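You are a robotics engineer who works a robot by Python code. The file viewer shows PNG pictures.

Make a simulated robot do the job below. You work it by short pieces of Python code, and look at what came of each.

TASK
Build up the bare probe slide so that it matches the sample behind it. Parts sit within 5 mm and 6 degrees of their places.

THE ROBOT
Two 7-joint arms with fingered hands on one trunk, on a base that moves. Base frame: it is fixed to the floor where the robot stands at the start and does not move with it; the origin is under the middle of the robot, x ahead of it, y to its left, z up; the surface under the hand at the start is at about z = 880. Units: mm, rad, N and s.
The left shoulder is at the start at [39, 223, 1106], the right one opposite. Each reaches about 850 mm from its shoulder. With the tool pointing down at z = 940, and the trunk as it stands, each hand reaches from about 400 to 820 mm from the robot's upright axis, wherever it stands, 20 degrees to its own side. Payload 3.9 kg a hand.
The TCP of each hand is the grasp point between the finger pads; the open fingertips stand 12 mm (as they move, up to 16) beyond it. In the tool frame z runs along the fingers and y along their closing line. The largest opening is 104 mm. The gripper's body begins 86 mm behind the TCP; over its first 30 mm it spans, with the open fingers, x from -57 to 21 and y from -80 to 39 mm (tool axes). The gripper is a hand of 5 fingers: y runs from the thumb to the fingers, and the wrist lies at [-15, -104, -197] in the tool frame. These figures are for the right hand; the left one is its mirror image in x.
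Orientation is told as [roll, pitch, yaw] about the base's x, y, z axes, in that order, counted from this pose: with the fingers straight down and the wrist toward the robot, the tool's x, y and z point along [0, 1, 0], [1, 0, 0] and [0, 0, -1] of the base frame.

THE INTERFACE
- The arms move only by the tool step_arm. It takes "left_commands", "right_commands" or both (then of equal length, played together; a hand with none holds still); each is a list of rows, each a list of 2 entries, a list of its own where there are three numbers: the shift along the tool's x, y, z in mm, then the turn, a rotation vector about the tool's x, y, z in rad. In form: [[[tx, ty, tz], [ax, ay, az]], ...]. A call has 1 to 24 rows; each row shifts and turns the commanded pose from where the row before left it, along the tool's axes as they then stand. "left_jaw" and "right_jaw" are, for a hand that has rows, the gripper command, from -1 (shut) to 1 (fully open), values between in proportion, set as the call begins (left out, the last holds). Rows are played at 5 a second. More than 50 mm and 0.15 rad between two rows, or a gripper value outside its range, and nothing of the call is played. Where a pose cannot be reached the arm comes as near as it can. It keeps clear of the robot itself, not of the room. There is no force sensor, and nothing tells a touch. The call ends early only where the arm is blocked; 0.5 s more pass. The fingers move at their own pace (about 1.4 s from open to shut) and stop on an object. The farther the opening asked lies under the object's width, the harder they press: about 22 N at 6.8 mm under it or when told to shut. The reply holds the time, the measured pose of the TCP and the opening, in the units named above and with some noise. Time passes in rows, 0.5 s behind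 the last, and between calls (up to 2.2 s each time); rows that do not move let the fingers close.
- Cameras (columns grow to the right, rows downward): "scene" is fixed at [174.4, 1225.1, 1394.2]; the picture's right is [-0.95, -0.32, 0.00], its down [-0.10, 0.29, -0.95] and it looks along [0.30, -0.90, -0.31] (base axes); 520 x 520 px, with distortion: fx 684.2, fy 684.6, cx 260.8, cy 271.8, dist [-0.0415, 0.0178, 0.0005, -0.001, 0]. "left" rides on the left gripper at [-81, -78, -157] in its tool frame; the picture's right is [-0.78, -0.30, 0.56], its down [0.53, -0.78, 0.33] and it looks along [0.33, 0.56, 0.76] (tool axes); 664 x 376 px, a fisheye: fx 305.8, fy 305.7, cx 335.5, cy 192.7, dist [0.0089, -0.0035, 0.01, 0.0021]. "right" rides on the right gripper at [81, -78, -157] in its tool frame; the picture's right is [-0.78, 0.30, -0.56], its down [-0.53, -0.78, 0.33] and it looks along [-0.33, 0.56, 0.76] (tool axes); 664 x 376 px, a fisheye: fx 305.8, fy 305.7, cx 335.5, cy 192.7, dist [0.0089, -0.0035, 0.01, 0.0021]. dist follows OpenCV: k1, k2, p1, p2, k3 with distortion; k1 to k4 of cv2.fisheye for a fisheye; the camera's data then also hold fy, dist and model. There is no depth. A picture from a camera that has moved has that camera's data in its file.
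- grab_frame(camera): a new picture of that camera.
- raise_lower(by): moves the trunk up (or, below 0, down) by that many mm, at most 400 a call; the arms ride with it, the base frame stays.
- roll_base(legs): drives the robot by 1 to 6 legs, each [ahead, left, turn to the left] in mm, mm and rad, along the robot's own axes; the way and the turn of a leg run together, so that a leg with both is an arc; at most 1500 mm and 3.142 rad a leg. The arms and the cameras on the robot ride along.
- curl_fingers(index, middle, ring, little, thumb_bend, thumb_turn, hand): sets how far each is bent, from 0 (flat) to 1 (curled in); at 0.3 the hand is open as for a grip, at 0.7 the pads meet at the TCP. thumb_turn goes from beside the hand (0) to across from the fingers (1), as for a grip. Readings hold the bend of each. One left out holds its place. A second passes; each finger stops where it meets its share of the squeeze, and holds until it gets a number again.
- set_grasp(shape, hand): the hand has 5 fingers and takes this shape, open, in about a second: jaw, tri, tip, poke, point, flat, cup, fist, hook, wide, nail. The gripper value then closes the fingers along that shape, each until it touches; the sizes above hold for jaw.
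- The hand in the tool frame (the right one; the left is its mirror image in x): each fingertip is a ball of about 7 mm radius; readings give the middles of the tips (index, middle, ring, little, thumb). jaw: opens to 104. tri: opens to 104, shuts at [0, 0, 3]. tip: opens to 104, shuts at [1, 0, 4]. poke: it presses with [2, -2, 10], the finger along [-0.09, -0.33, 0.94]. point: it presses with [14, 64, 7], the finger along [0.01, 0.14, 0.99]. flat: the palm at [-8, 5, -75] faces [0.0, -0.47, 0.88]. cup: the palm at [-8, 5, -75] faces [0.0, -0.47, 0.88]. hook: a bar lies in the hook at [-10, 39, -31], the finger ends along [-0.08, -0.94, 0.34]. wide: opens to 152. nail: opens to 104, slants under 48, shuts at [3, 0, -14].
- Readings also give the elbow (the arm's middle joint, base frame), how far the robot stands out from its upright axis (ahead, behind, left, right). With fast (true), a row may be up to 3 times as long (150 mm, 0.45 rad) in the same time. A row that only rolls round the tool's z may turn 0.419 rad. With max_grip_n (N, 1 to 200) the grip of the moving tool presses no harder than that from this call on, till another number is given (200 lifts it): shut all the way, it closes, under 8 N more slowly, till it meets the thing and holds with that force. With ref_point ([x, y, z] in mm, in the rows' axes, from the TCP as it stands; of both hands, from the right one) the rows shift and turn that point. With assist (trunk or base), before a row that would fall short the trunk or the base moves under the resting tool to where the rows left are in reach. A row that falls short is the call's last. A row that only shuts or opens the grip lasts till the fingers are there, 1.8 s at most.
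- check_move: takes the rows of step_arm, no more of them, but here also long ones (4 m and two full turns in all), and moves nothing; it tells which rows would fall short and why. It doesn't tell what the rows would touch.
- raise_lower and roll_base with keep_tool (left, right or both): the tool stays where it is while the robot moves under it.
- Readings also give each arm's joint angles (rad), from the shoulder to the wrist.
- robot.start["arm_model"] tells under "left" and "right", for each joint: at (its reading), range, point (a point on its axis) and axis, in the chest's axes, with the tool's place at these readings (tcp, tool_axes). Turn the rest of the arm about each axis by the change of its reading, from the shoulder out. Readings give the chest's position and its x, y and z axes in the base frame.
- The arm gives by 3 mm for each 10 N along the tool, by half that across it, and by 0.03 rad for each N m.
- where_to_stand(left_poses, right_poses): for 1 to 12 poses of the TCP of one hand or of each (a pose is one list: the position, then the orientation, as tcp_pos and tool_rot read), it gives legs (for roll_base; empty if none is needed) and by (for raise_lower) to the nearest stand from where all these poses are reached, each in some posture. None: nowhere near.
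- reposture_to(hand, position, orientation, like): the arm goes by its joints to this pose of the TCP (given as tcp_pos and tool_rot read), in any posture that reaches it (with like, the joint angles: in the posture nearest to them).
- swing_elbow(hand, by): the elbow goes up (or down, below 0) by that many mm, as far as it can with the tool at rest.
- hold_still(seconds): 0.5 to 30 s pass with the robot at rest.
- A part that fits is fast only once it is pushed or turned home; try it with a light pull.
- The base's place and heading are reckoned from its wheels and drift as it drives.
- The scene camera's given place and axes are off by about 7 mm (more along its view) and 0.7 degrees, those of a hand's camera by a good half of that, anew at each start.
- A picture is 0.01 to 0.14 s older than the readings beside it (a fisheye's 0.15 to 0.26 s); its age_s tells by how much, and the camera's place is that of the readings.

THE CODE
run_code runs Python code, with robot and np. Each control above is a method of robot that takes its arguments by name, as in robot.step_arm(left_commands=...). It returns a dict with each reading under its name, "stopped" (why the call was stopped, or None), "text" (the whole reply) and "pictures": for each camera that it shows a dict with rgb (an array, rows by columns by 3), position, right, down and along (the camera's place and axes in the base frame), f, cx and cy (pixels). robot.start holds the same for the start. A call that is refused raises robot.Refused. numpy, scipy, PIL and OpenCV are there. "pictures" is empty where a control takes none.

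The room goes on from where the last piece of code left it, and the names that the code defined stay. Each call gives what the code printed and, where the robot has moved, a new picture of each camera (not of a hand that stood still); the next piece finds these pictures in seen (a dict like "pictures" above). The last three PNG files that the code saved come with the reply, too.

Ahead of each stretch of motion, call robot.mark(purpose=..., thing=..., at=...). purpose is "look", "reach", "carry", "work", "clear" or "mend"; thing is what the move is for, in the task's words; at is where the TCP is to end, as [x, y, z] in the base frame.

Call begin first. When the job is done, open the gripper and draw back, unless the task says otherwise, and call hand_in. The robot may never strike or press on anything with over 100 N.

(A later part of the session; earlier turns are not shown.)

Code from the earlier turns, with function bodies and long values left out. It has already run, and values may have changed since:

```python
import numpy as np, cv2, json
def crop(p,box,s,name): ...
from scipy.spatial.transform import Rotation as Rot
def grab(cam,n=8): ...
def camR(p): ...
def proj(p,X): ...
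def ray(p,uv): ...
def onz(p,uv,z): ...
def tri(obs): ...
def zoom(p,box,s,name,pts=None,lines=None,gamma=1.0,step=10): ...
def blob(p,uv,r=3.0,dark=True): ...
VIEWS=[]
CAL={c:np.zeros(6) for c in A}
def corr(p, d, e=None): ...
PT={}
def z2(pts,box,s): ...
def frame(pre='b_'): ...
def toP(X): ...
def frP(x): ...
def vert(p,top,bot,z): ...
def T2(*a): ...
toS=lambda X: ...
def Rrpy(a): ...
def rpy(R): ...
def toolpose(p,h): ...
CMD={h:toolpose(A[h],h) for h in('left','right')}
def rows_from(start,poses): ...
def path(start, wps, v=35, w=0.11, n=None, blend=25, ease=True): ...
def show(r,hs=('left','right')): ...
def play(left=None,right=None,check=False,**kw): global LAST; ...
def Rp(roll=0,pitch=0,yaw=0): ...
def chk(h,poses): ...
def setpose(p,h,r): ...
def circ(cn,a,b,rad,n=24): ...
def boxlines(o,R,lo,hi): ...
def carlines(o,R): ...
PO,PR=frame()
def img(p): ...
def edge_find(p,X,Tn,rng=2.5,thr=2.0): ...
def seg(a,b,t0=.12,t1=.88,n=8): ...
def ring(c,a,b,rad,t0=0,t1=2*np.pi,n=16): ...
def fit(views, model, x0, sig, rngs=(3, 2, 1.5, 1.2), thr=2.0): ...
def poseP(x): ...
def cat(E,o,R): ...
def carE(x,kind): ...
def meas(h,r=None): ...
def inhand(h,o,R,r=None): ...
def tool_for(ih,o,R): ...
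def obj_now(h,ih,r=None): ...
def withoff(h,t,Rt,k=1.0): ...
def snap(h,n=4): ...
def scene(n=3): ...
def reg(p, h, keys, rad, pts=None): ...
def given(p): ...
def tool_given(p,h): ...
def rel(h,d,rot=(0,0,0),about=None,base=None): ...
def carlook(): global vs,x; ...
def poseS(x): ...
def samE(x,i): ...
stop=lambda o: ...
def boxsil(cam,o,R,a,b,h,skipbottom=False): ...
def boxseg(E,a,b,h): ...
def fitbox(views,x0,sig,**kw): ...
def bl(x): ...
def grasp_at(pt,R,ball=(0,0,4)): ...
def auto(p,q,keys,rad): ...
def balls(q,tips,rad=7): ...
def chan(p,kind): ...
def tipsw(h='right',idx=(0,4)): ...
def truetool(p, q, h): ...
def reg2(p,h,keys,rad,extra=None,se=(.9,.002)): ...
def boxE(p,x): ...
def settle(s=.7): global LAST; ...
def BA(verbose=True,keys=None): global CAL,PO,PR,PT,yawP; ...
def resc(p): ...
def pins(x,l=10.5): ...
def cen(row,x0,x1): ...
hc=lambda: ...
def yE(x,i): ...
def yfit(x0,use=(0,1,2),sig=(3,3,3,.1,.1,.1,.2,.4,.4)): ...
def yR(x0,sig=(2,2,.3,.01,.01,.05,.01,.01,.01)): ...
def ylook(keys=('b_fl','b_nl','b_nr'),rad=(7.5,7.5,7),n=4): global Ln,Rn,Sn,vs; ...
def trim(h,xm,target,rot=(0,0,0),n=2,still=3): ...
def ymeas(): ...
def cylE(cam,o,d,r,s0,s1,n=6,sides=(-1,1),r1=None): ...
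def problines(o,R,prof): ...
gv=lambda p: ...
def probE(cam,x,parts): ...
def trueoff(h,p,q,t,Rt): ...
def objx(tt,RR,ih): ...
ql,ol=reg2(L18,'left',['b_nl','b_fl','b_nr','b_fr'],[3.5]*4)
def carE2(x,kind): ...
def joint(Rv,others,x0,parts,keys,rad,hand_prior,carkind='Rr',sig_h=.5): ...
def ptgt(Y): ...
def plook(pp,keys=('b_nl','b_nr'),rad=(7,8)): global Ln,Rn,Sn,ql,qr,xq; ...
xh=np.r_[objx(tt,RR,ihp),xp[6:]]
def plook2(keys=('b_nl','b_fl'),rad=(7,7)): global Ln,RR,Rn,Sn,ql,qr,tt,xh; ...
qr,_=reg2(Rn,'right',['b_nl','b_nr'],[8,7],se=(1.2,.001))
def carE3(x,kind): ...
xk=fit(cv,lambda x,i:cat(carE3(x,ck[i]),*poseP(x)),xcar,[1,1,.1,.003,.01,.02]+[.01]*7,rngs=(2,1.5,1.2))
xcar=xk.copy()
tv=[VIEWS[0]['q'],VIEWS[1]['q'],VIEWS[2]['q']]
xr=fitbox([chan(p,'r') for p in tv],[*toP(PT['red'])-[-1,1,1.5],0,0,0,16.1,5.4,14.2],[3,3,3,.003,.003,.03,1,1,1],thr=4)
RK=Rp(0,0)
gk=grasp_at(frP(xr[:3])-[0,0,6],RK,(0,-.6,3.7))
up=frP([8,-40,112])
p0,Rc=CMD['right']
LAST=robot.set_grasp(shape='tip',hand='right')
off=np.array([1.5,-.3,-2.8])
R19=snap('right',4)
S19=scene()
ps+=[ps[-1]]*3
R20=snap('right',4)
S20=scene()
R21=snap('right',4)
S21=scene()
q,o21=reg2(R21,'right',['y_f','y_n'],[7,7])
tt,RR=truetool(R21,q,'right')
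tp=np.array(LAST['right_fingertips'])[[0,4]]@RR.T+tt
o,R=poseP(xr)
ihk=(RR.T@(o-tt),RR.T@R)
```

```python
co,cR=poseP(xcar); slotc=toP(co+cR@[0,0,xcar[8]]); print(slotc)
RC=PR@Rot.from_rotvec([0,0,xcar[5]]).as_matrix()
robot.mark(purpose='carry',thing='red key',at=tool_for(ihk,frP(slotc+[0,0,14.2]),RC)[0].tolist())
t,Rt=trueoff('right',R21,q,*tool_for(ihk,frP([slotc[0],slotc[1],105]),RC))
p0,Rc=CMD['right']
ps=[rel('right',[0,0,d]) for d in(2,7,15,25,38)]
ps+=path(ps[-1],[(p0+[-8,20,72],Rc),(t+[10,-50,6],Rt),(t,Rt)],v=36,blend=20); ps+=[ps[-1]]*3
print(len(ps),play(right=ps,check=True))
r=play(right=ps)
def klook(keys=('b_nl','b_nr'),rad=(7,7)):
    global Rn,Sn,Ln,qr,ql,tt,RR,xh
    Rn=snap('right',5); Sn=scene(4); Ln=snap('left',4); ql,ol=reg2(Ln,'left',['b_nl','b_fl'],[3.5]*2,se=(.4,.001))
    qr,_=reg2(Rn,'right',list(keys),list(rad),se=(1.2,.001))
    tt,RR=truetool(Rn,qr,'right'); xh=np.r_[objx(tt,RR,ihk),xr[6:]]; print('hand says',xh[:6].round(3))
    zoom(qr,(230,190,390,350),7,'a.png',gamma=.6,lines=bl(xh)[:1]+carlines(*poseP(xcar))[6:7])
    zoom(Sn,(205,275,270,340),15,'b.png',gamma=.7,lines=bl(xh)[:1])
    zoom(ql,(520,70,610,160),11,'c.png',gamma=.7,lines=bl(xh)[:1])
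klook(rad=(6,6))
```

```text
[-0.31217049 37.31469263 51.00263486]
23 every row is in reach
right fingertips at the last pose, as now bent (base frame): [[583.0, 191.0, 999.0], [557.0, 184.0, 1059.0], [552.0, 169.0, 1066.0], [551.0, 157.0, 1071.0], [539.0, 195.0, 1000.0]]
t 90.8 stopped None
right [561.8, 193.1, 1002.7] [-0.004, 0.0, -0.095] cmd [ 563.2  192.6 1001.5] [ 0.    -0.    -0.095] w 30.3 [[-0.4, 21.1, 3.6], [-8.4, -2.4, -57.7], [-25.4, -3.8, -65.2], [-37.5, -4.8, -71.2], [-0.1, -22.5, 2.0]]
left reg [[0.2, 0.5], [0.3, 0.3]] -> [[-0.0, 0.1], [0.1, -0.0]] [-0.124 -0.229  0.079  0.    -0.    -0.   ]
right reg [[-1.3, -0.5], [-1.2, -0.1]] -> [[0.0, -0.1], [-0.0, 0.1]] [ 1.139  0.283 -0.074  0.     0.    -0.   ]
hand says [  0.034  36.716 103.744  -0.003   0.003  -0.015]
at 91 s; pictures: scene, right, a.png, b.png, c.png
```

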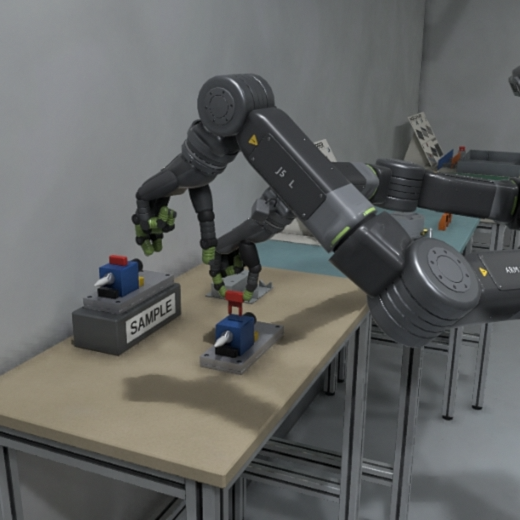

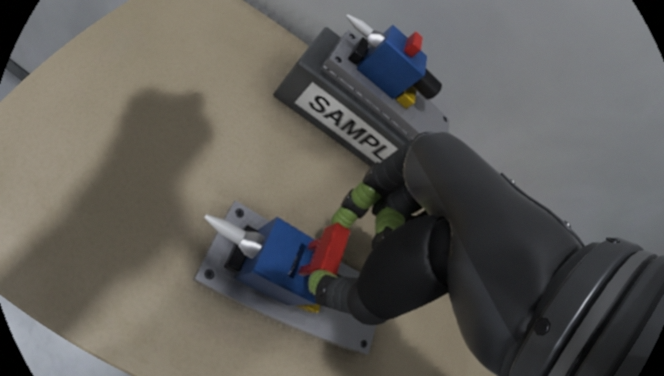

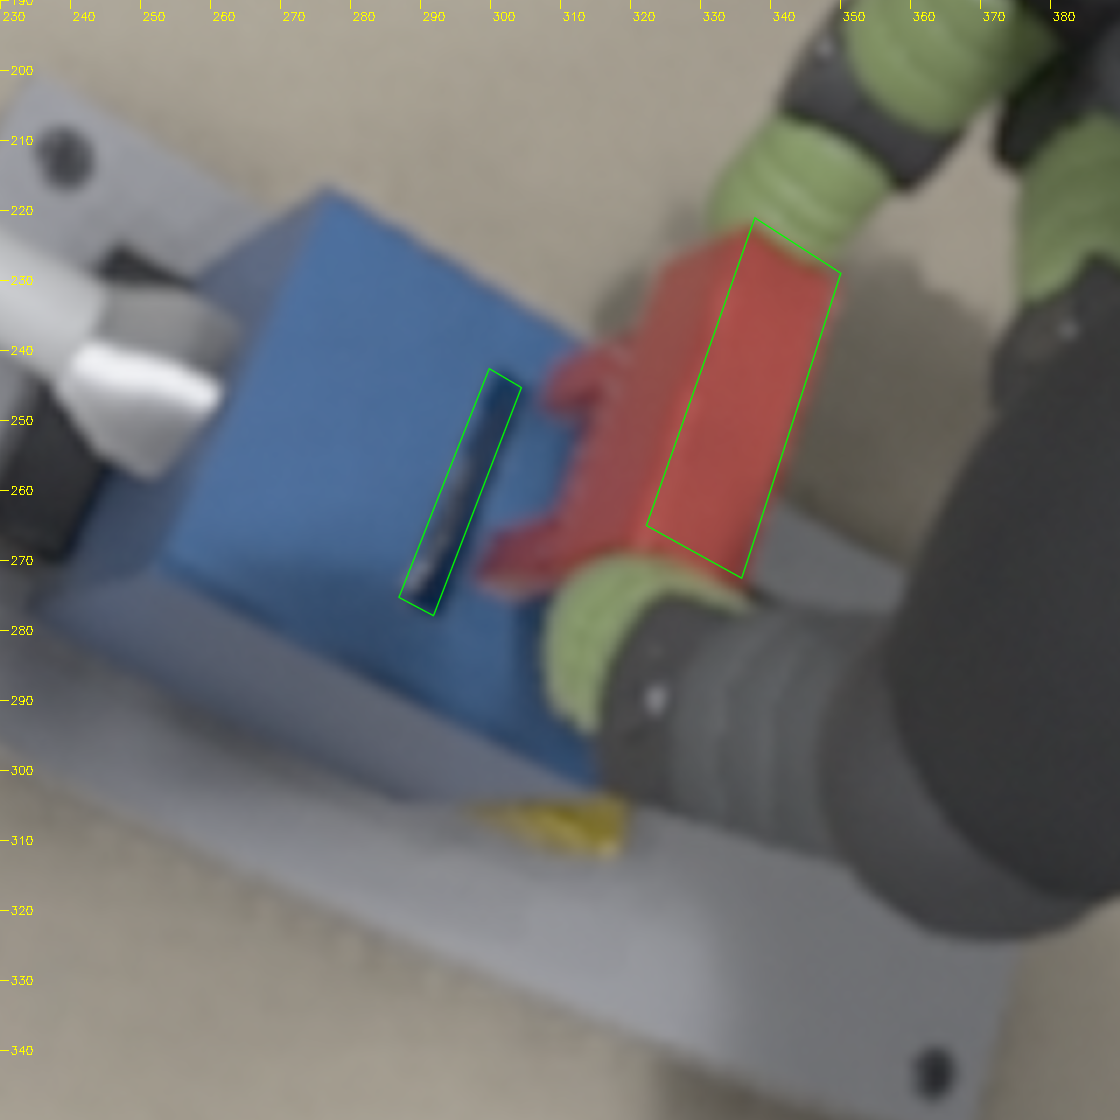

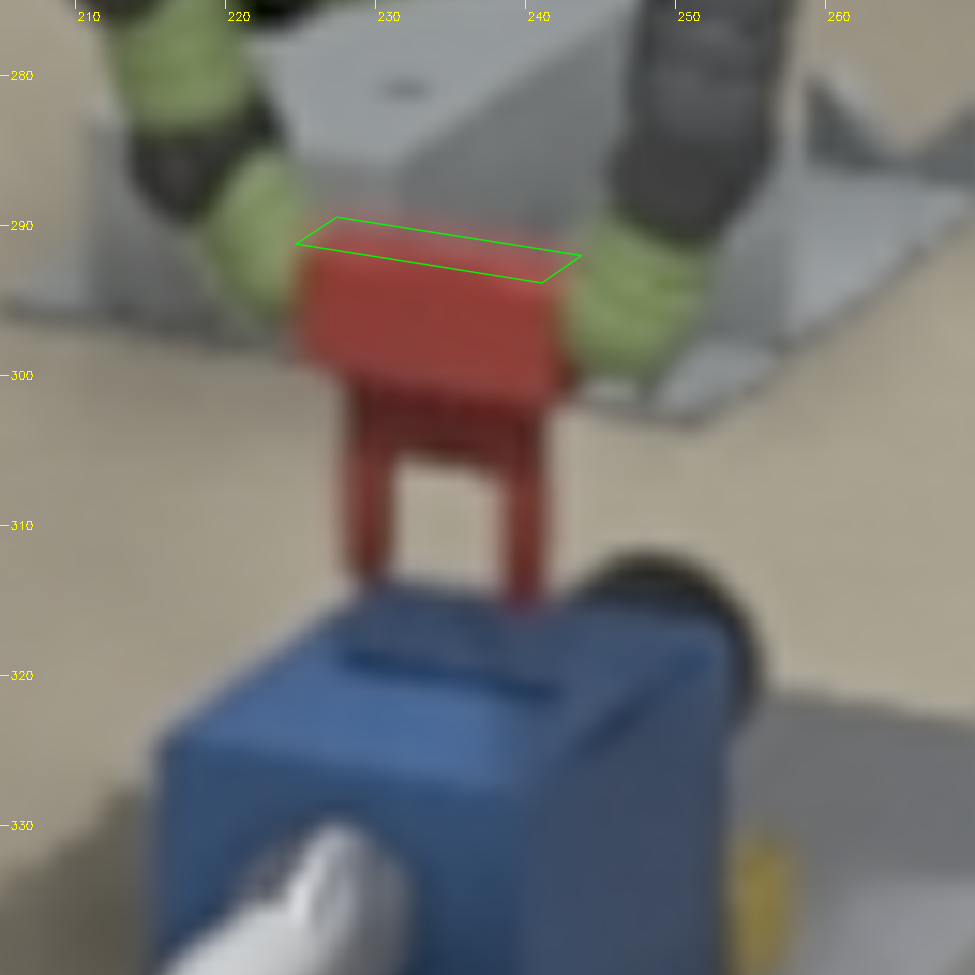

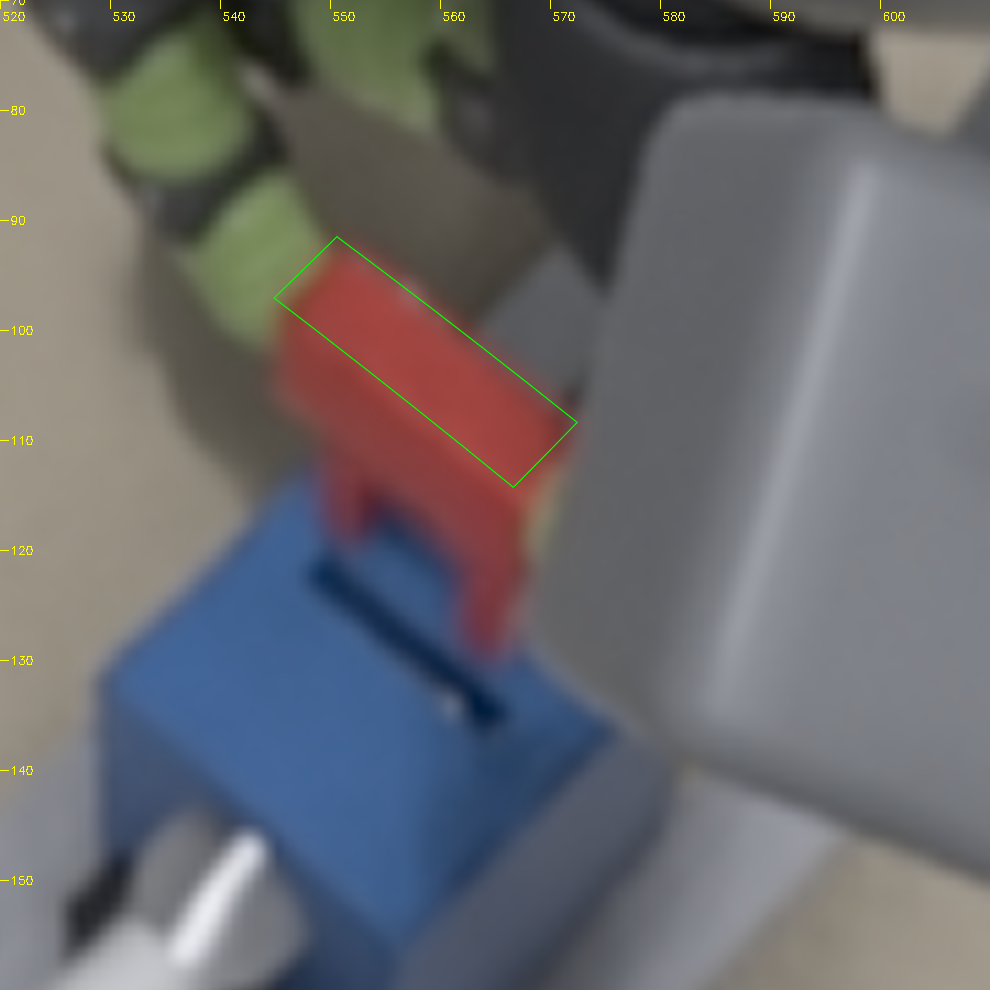

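```python
def kE(x,kind):
    a,b,h,wb,gi,tb,Lk=x[6:13]; z0=-h-13; z1=-Lk+6
    if kind=='R': return [seg((-a,-b,0),(a,-b,0),.12,.85,10),seg((a,b,-h),(0.62*a,b,-h),.15,.9,3),seg((a,b,0),(a,b,-h),.45,.85,3),
        seg((wb,tb,-Lk+14),(wb,tb,z1),n=3),seg((gi,-tb,-Lk+10),(gi,-tb,z1-2),n=2),seg((-gi,tb,-Lk+15),(-gi,tb,z1),n=4),seg((-wb,-tb,-Lk+13),(-wb,-tb,z1),n=3),
        seg((gi,.8,-Lk),(wb,.8,-Lk),.35,.6,2),seg((-gi,.8,-Lk),(-wb,.8,-Lk),.35,.6,2)]
    if kind=='L': return [seg((-a,-b,0),(a,-b,0),.15,.85,8),seg((a,b,0),(a,b,-h),.55,.85,2),seg((wb,tb,-Lk+16),(wb,tb,z1),n=3),seg((-gi,tb,-Lk+16),(-gi,tb,z1),n=3),
        seg((gi,.8,-Lk),(wb,.8,-Lk),.4,.6,2),seg((-gi,.8,-Lk),(-wb,.8,-Lk),.4,.6,2)]
    if kind=='S': return [seg((-a,-b,0),(a,-b,0),.15,.85,6),seg((wb,tb,z0),(wb,tb,z1),n=5),seg((gi,-tb,z0),(gi,-tb,z1),n=5),seg((-gi,tb,z0),(-gi,tb,z1),n=5),seg((-wb,-tb,z0),(-wb,-tb,z1),n=5),
        seg((gi,0,-Lk),(wb,0,-Lk),.4,.6,2),seg((-gi,0,-Lk),(-wb,0,-Lk),.4,.6,2)]
for nm,a_,b_,c_ in(('far',(229.8,314.2),(308.3,247.7),(551.8,119.6)),('near',(239.9,315.7),(299.0,271.7),(564.3,130.3))):
    X,e=tri([(Sn,a_),(qr,b_),(ql,c_)]); print(nm,toP(X).round(1),e)
V=[chan(qr,'r'),chan(ql,'r'),Sn]
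xk=fit(V,lambda x,i:cat(kE(x,'RLS'[i]),*poseP(x)),np.r_[xh[:9],13.2,7,1.5,43.5],[2,2,2,.05,.05,.05,.3,.3,.3,1,1,.3,2],rngs=(2.5,2,1.5,1.2),thr=3); print(xk.round(3))
def klines(x):
    a,b,h,wb,gi,tb,Lk=x[6:13]; o,R=poseP(x)
    return bl(x)+[np.array([(wb,0,-h),(wb,0,-Lk),(gi,0,-Lk),(gi,0,-h-9),(-gi,0,-h-9),(-gi,0,-Lk),(-wb,0,-Lk),(-wb,0,-h)])@R.T+o]
def ktips(x):
    o,R=poseP(x); return toP([o+R@[s*10,0,-x[12]] for s in(1,-1)]).round(2)
print(ktips(xk))
# the slot as these views see it
def slotfit():
    def E(x,i):
        w,l,h,br,bz,sl,sw=x[6:13]
        e=[seg((-sl,-sw,h),(sl,-sw,h)),seg((-sl,sw,h),(sl,sw,h)),seg((sl,-sw,h),(sl,sw,h),.4,.6,2),seg((-sl,-sw,h),(-sl,sw,h),.4,.6,2)]
        return e+[seg((w,-l,h),(w,l,h),.6,.9,4)]
    x=fit([qr,ql],lambda x,i:cat(E(x,i),*poseP(x)),xcar,[1,1,.1,.002,.002,.02]+[.01]*5+[.3,.3],rngs=(1.5,1.2)); o,R=poseP(x); print('slot',toP(o+R@[0,0,x[8]]).round(2),x[5].round(3),x[11:].round(2)); return x
xsl=slotfit()
zoom(qr,(275,210,365,295),11,'a.png',gamma=.6,lines=klines(xk)+carlines(*poseP(xsl))[6:7])
zoom(Sn,(215,283,255,328),20,'b.png',gamma=.7,lines=klines(xk)+carlines(*poseP(xsl))[6:7])
zoom(ql,(535,85,585,145),16,'c.png',gamma=.7,lines=klines(xk)+carlines(*poseP(xsl))[6:7])
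```

```text
far [ 8.6 36.5 60.7] [array([0.1, 0. ]), array([-0.7, -0.2]), array([ 0. , -0.5])]
near [-11.6  37.2  61.4] [array([0.4, 0.1]), array([-0.8, -0.3]), array([-0.2, -0.7])]
n 79 of 82 rms 0.2 sd [0.497 0.216 0.311 0.008 0.016 0.011 0.263 0.12  0.327 0.285 0.263 0.321 0.532]
[ -0.704  36.78  103.459  -0.012   0.005  -0.006  15.58    5.506  14.278  12.952   7.281   1.812  42.567]
[[  9.07  36.2   60.84]
 [-10.93  36.32  60.95]]
n 47 of 48 rms 0.26 sd [0.139 0.13  0.1   0.002 0.002 0.007 0.01  0.01  0.01  0.01  0.01  0.111 0.068]
slot [-0.46 36.97 51.01] -0.01 [14.38  2.19]
at 91 s; pictures: a.png, b.png, c.png
```

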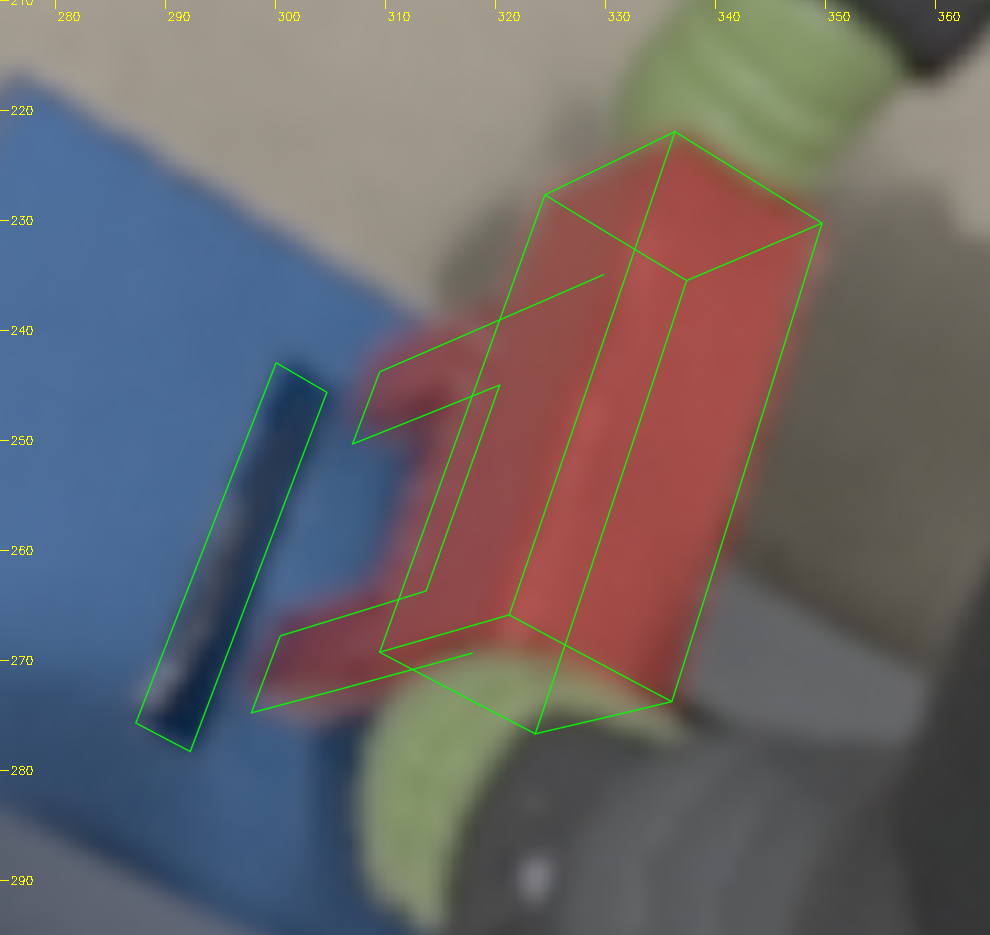

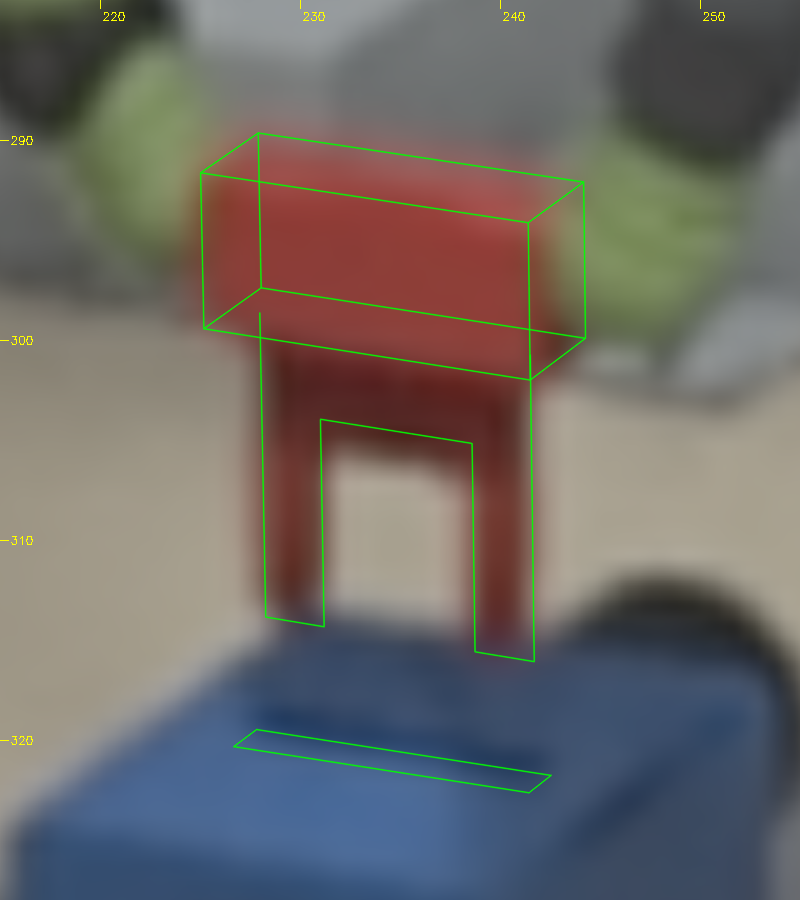

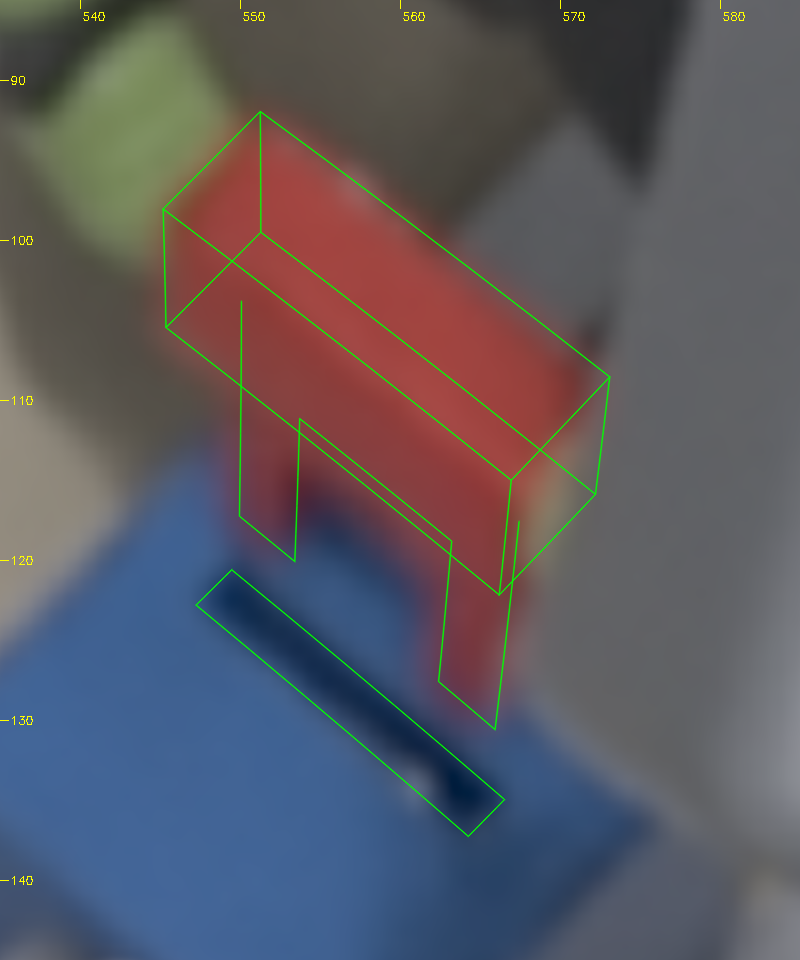

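```python
def slotfit():
    def E(x,i):
        sl,sw=x[6:8]
        e=[seg((-sl,-sw,0),(sl,-sw,0)),seg((-sl,sw,0),(sl,sw,0)),seg((sl,-sw,0),(sl,sw,0),.4,.6,2),seg((-sl,-sw,0),(-sl,sw,0),.4,.6,2)]
        return e
    x=fit([qr,ql],lambda x,i:cat(E(x,i),*poseP(x)),[-.9,37.4,52.1,0,0,-.01,14.4,2.2],[1,1,.05,.002,.002,.02,.3,.3],rngs=(1.5,1.2)); print('slot',x.round(3)); return x
# slot height from the scene picture, where nothing covers it
g=img(S19)[...,2]; rows=np.arange(316,325)
for col in(230,234,238):
    w=g[rows,col-1:col+2].mean(1); d=np.clip(np.linspace(w[0],w[-1],len(w))-w,0,None); d=np.clip(d-.2*d.max(),0,None); v=(d*rows).sum()/d.sum()
    print(col,round(v,2),[toP(onz(S19,(col,v),PO[2]+z))[0].round(1).tolist() for z in(51,52)])
xsl=slotfit()
o,R=poseP(xk); ihk=(RR.T@(o-tt),RR.T@R); tipc=ktips(xk).mean(0)
d=np.r_[xsl[:2],54.2]-tipc; print(d)
ps=[rel('right',d*k,np.array([.010,-.003,-.004])*k,about=frP(tipc)) for k in(.25,.6,.88,1)]; ps+=[ps[-1]]*3
r=play(right=ps)
def kmeas():
    global xk,xsl
    klook(rad=(6,6)); V=[chan(qr,'r'),chan(ql,'r'),Sn]
    xk=fit(V,lambda x,i:cat(kE(x,'RLS'[i]),*poseP(x)),np.r_[xh[:6],xk[6:]],[1,1,1,.02,.02,.02]+[.01]*7,rngs=(2,1.5,1.2),thr=3); print(xk[:6].round(3),ktips(xk).tolist())
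    sl=boxlines(*poseP(xsl),(-xsl[6],-xsl[7],0),(xsl[6],xsl[7],0))[:1]
    zoom(qr,(275,210,365,295),11,'a.png',gamma=.6,lines=klines(xk)[-1:]+sl)
    zoom(Sn,(215,283,255,328),20,'b.png',gamma=.7,lines=klines(xk)[-1:]+sl)
    zoom(ql,(535,85,585,145),16,'c.png',gamma=.7,lines=klines(xk)[-1:]+sl)
kmeas()
```

```text
230 319.51 [[8.5, 36.8, 51.0], [7.3, 39.0, 52.0]]
234 320.14 [[0.8, 36.5, 51.0], [-0.3, 38.8, 52.0]]
238 320.79 [[-6.8, 36.3, 51.0], [-7.9, 38.6, 52.0]]
n 39 of 40 rms 0.3 sd [0.116 0.076 0.05  0.002 0.002 0.01  0.11  0.071]
slot [-0.907 37.441 52.098  0.     0.    -0.001 14.258  2.185]
[ 0.02336158  1.18072164 -6.695     ]
t 92.3 stopped None
right [560.4, 193.7, 996.0] [0.007, -0.003, -0.094] cmd [563.2 193.4 994.8] [ 0.01  -0.003 -0.099] w 30.3 [[-0.4, 21.1, 3.6], [-8.4, -2.4, -57.7], [-25.4, -3.8, -65.2], [-37.5, -4.8, -71.2], [-0.1, -22.5, 2.0]]
left reg [[-0.0, 0.1], [0.1, 0.2]] -> [[-0.1, -0.0], [0.1, 0.1]] [-0.038 -0.058 -0.014  0.    -0.    -0.   ]
right reg [[-1.8, 1.1], [-1.6, 1.0]] -> [[0.0, -0.0], [-0.0, 0.0]] [ 1.532 -0.873  0.309  0.     0.    -0.   ]
hand says [-0.915 37.402 97.071 -0.001  0.002 -0.005]
n 78 of 82 rms 0.27 sd [0.303 0.181 0.297 0.004 0.009 0.006 0.01  0.01  0.01  0.01  0.01  0.01  0.01 ]
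[-1.137 37.333 96.936  0.005 -0.001 -0.002] [[8.89, 37.52, 54.37], [-11.11, 37.57, 54.36]]
at 92 s; pictures: scene, right, a.png, b.png, c.png
```

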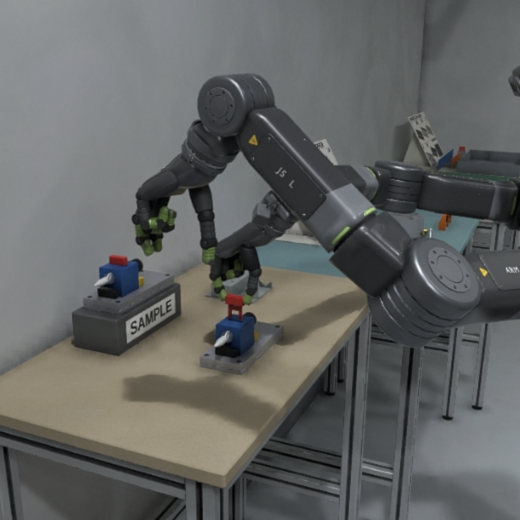

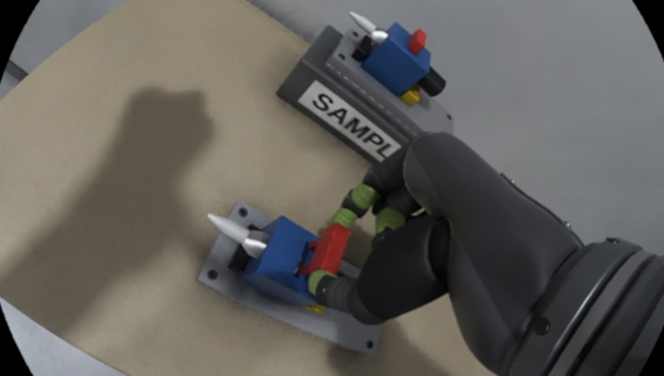

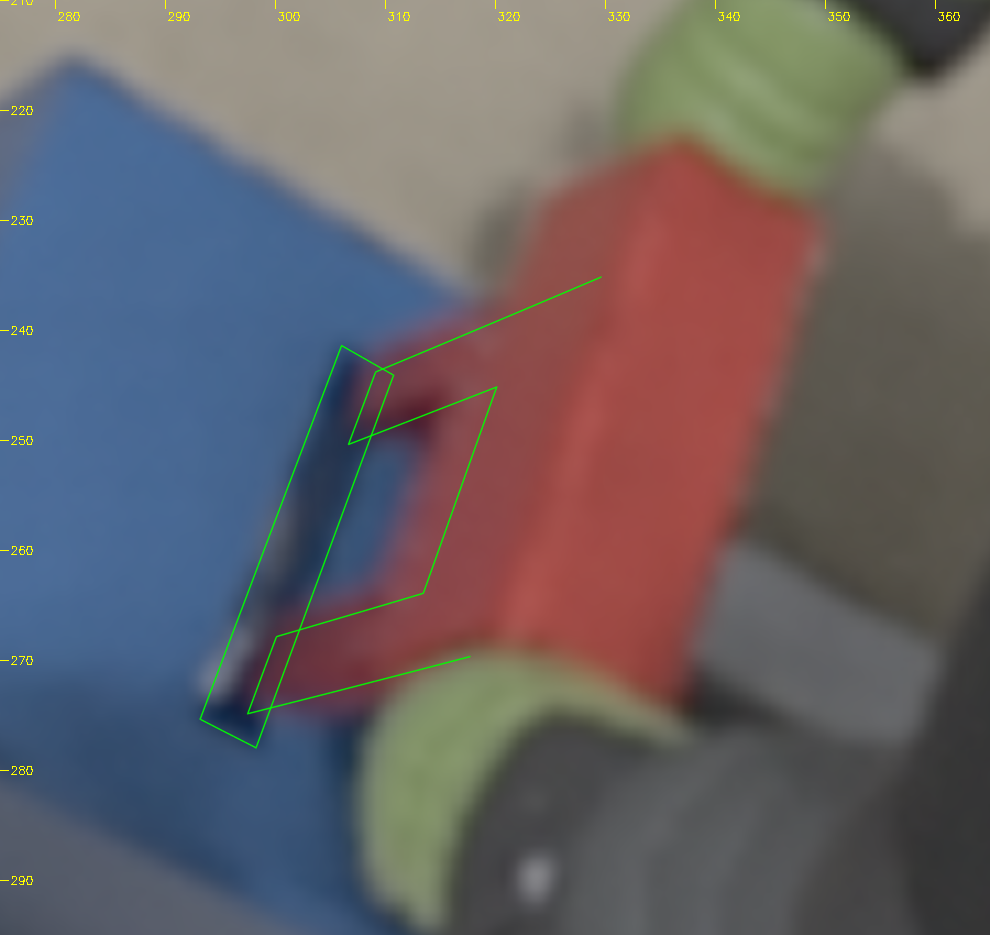

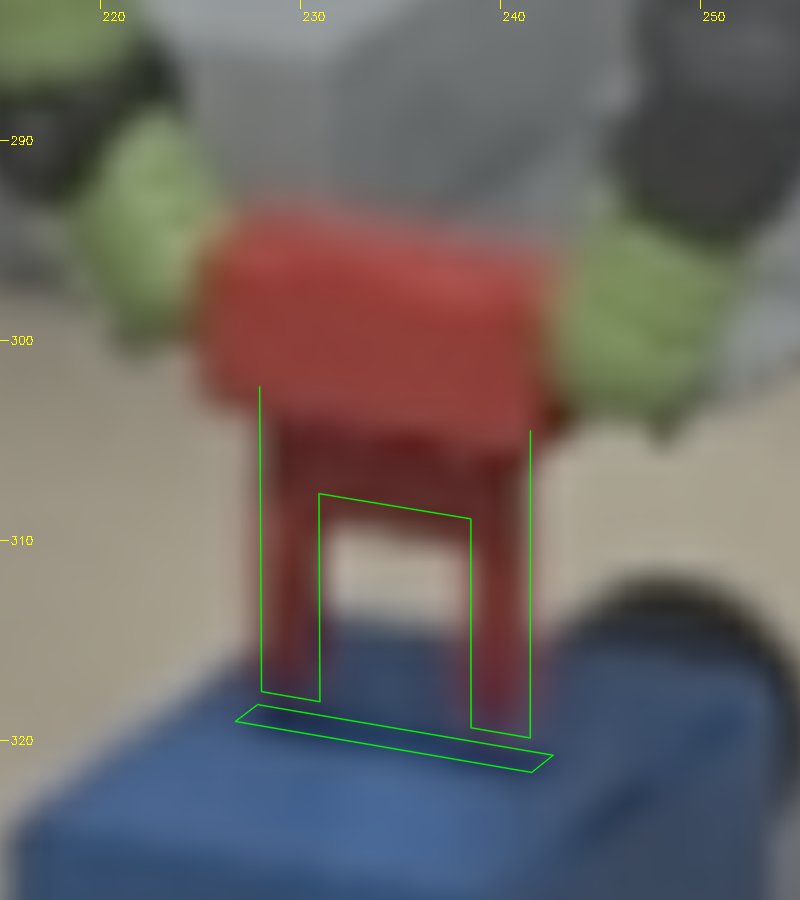

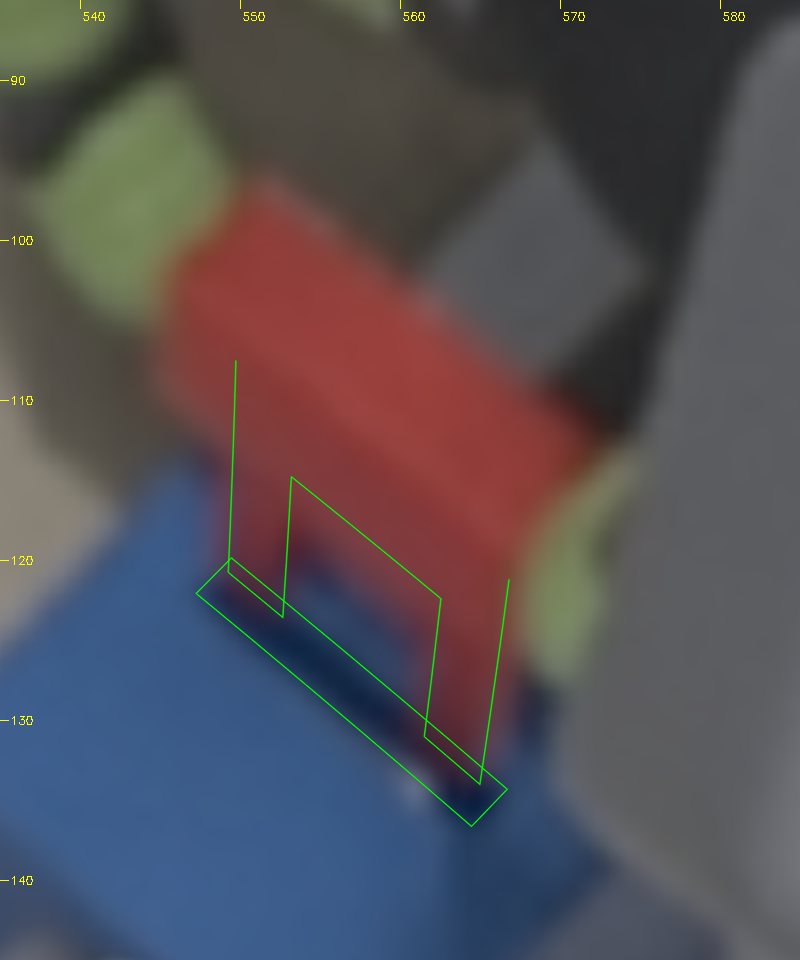

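```python
robot.mark(purpose='work',thing='red key into the slot',at=(meas('right')[0]-[0,0,31]).tolist())
ps=[rel('right',[.4,-.2,-d]) for d in(.8,2,3.4,5,7,9,10.5,11)]; ps+=[ps[-1]]*2
r=play(right=ps)
def kmeas2():
    global xk
    klook(rad=(6.5,6.5)); V=[chan(qr,'r'),chan(ql,'r'),chan(Sn,'r')]
    def E(x,i):
        a,b,h=x[6:9]
        return [[seg((-a,-b,0),(a,-b,0),.12,.85,10),seg((-a,b,-h),(a,b,-h),.1,.9,8),seg((a,b,0),(a,b,-h),.45,.85,3)],[seg((-a,-b,0),(a,-b,0),.15,.85,8),seg((a,b,0),(a,b,-h),.55,.85,2)],[seg((-a,-b,0),(a,-b,0),.15,.85,6)]][i]
    xk=fit(V,lambda x,i:cat(E(x,i),*poseP(x)),np.r_[xh[:6],xk[6:]],[1,1,1,.02,.02,.02]+[.01]*7,rngs=(2,1.5,1.2),thr=3); print(xk[:6].round(3))
    zoom(qr,(255,190,385,310),8,'a.png',gamma=.6,lines=bl(xk)[:1])
    zoom(Sn,(205,283,265,353),14,'b.png',gamma=.7)
    zoom(ql,(510,85,600,180),10,'c.png',gamma=.7)
kmeas2()
```

```text
t 94.4 stopped None
right [562.9, 194.0, 985.6] [0.007, -0.003, -0.095] cmd [563.6 193.1 983.8] [ 0.01  -0.003 -0.099] w 30.3 [[-0.4, 21.1, 3.6], [-8.4, -2.4, -57.7], [-25.4, -3.8, -65.2], [-37.5, -4.8, -71.2], [0.7, -23.4, 3.4]]
left reg [[0.3, 0.3], [0.3, 0.5]] -> [[-0.0, -0.0], [0.1, 0.1]] [-0.156 -0.219  0.056  0.001 -0.    -0.   ]
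right reg [[-2.5, -1.3], [-2.0, -0.6]] -> [[-0.0, -0.0], [-0.0, 0.0]] [ 1.969  0.907  0.122 -0.     0.    -0.   ]
hand says [ 0.147 36.683 86.443 -0.001  0.002 -0.006]
n 33 of 37 rms 0.26 sd [0.354 0.187 0.279 0.02  0.017 0.013 0.01  0.01  0.01  0.01  0.01  0.01  0.01 ]
[-0.098 36.702 86.16   0.044 -0.002 -0.035]
at 94 s; pictures: scene, right, a.png, b.png, c.png
```

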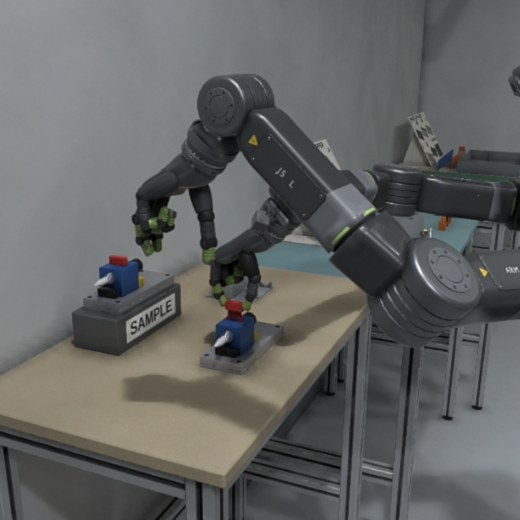

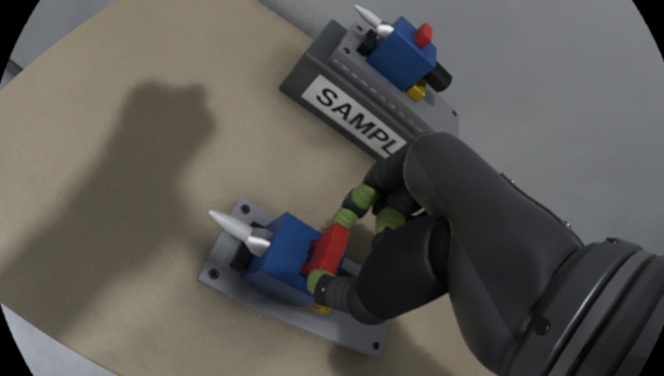

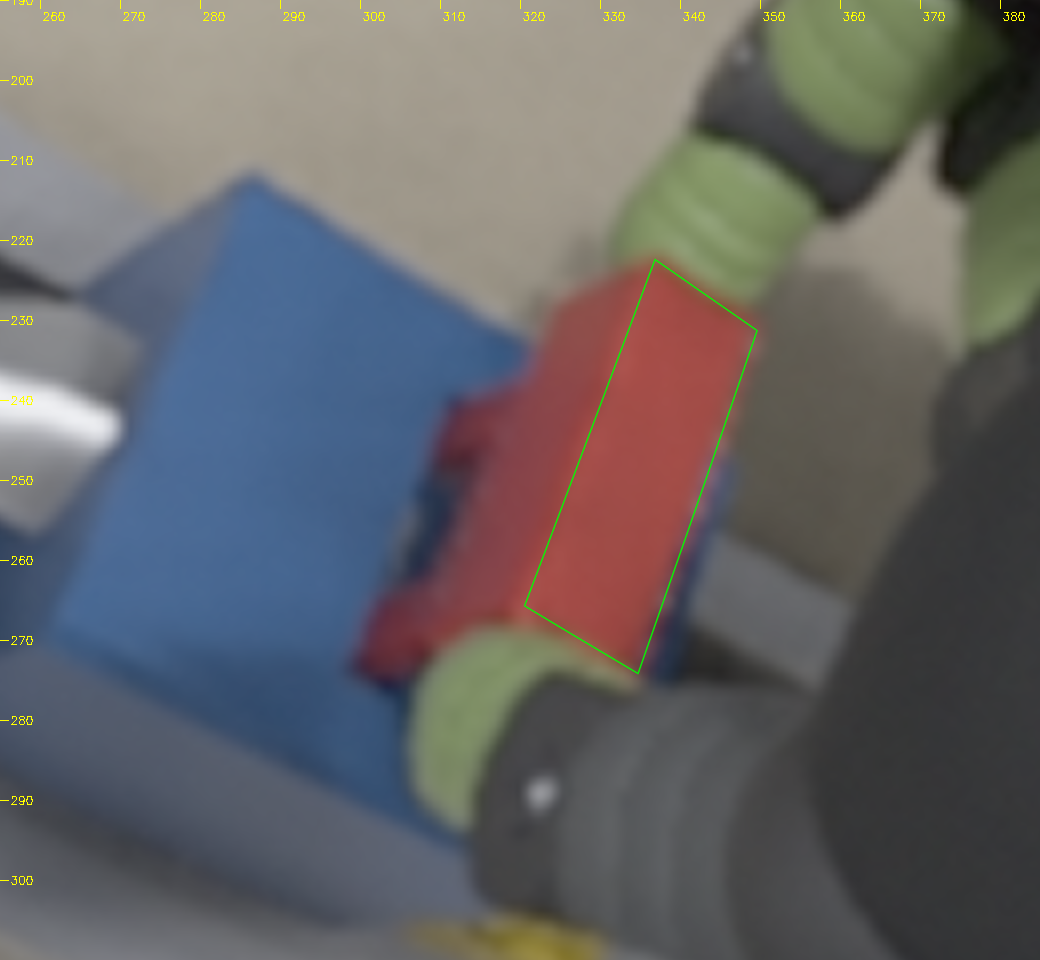

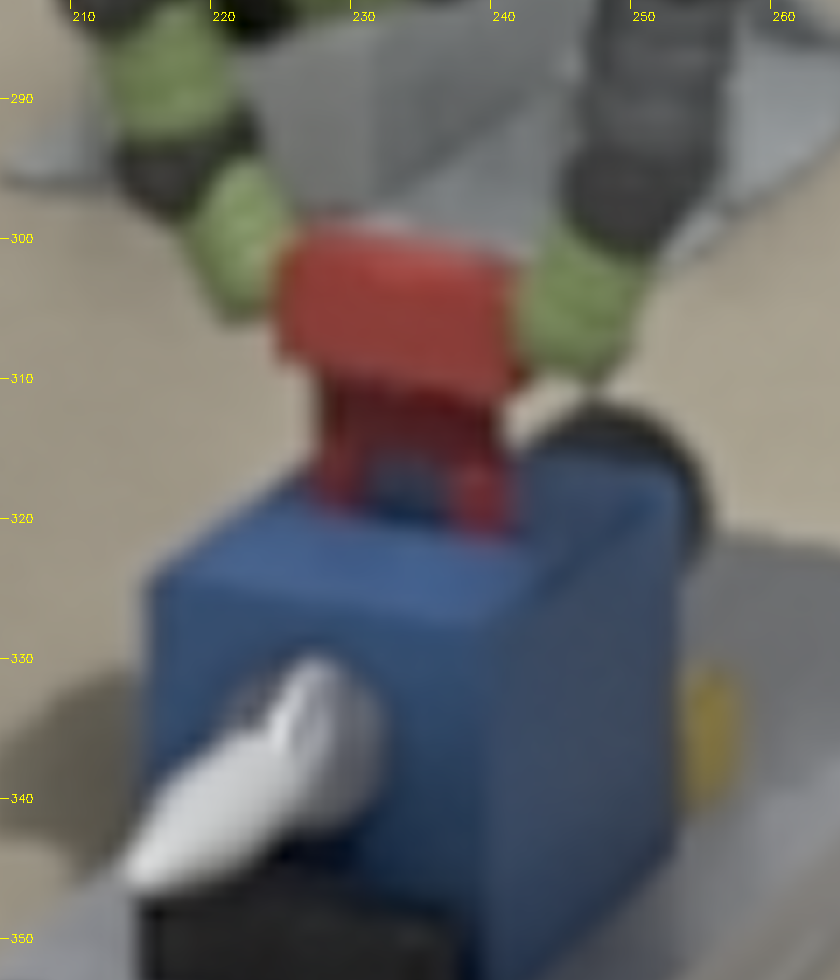

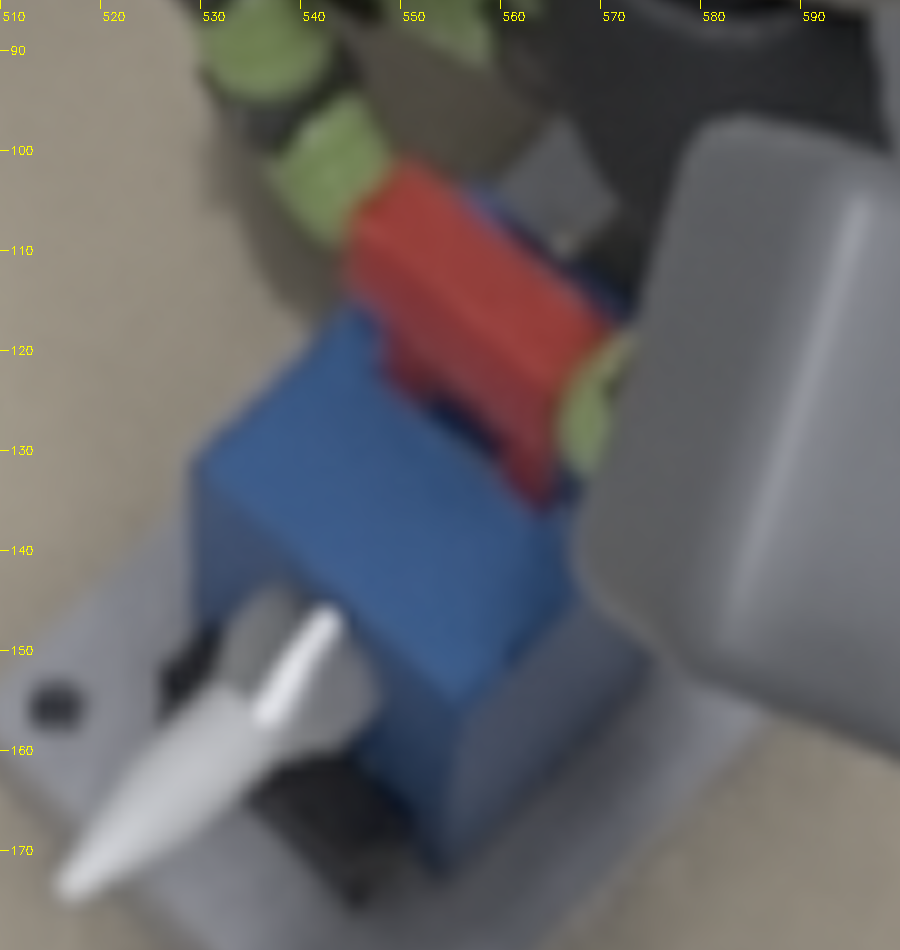

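```python
ps=[rel('right',[-.6,.6,-d]) for d in(.8,2.3,4,6,8,10,11.5,12)]; ps+=[ps[-1]]*2
r=play(right=ps)
kmeas2()
```

```text
t 96.5 stopped None
right [561.2, 193.6, 974.2] [0.007, -0.003, -0.094] cmd [563.  193.8 971.8] [ 0.01  -0.003 -0.099] w 30.2 [[-0.4, 21.1, 3.6], [-8.4, -2.4, -57.7], [-25.4, -3.8, -65.2], [-37.5, -4.8, -71.2], [-0.5, -22.7, 3.1]]
left reg [[0.2, 0.4], [0.4, 0.5]] -> [[-0.0, -0.0], [0.1, 0.1]] [-0.153 -0.234  0.043  0.001 -0.    -0.   ]
right reg [[-1.1, 1.4], [-0.4, 1.3]] -> [[-0.0, 0.0], [0.0, 0.0]] [ 0.543 -0.81   1.023  0.     0.    -0.   ]
hand says [-0.059 37.892 74.145 -0.001  0.002 -0.006]
n 37 of 37 rms 0.14 sd [0.338 0.187 0.281 0.012 0.016 0.01  0.01  0.01  0.01  0.01  0.01  0.01  0.01 ]
[-0.226 37.678 73.984  0.028  0.001 -0.016]
at 97 s; pictures: scene, right, a.png, b.png, c.png
```

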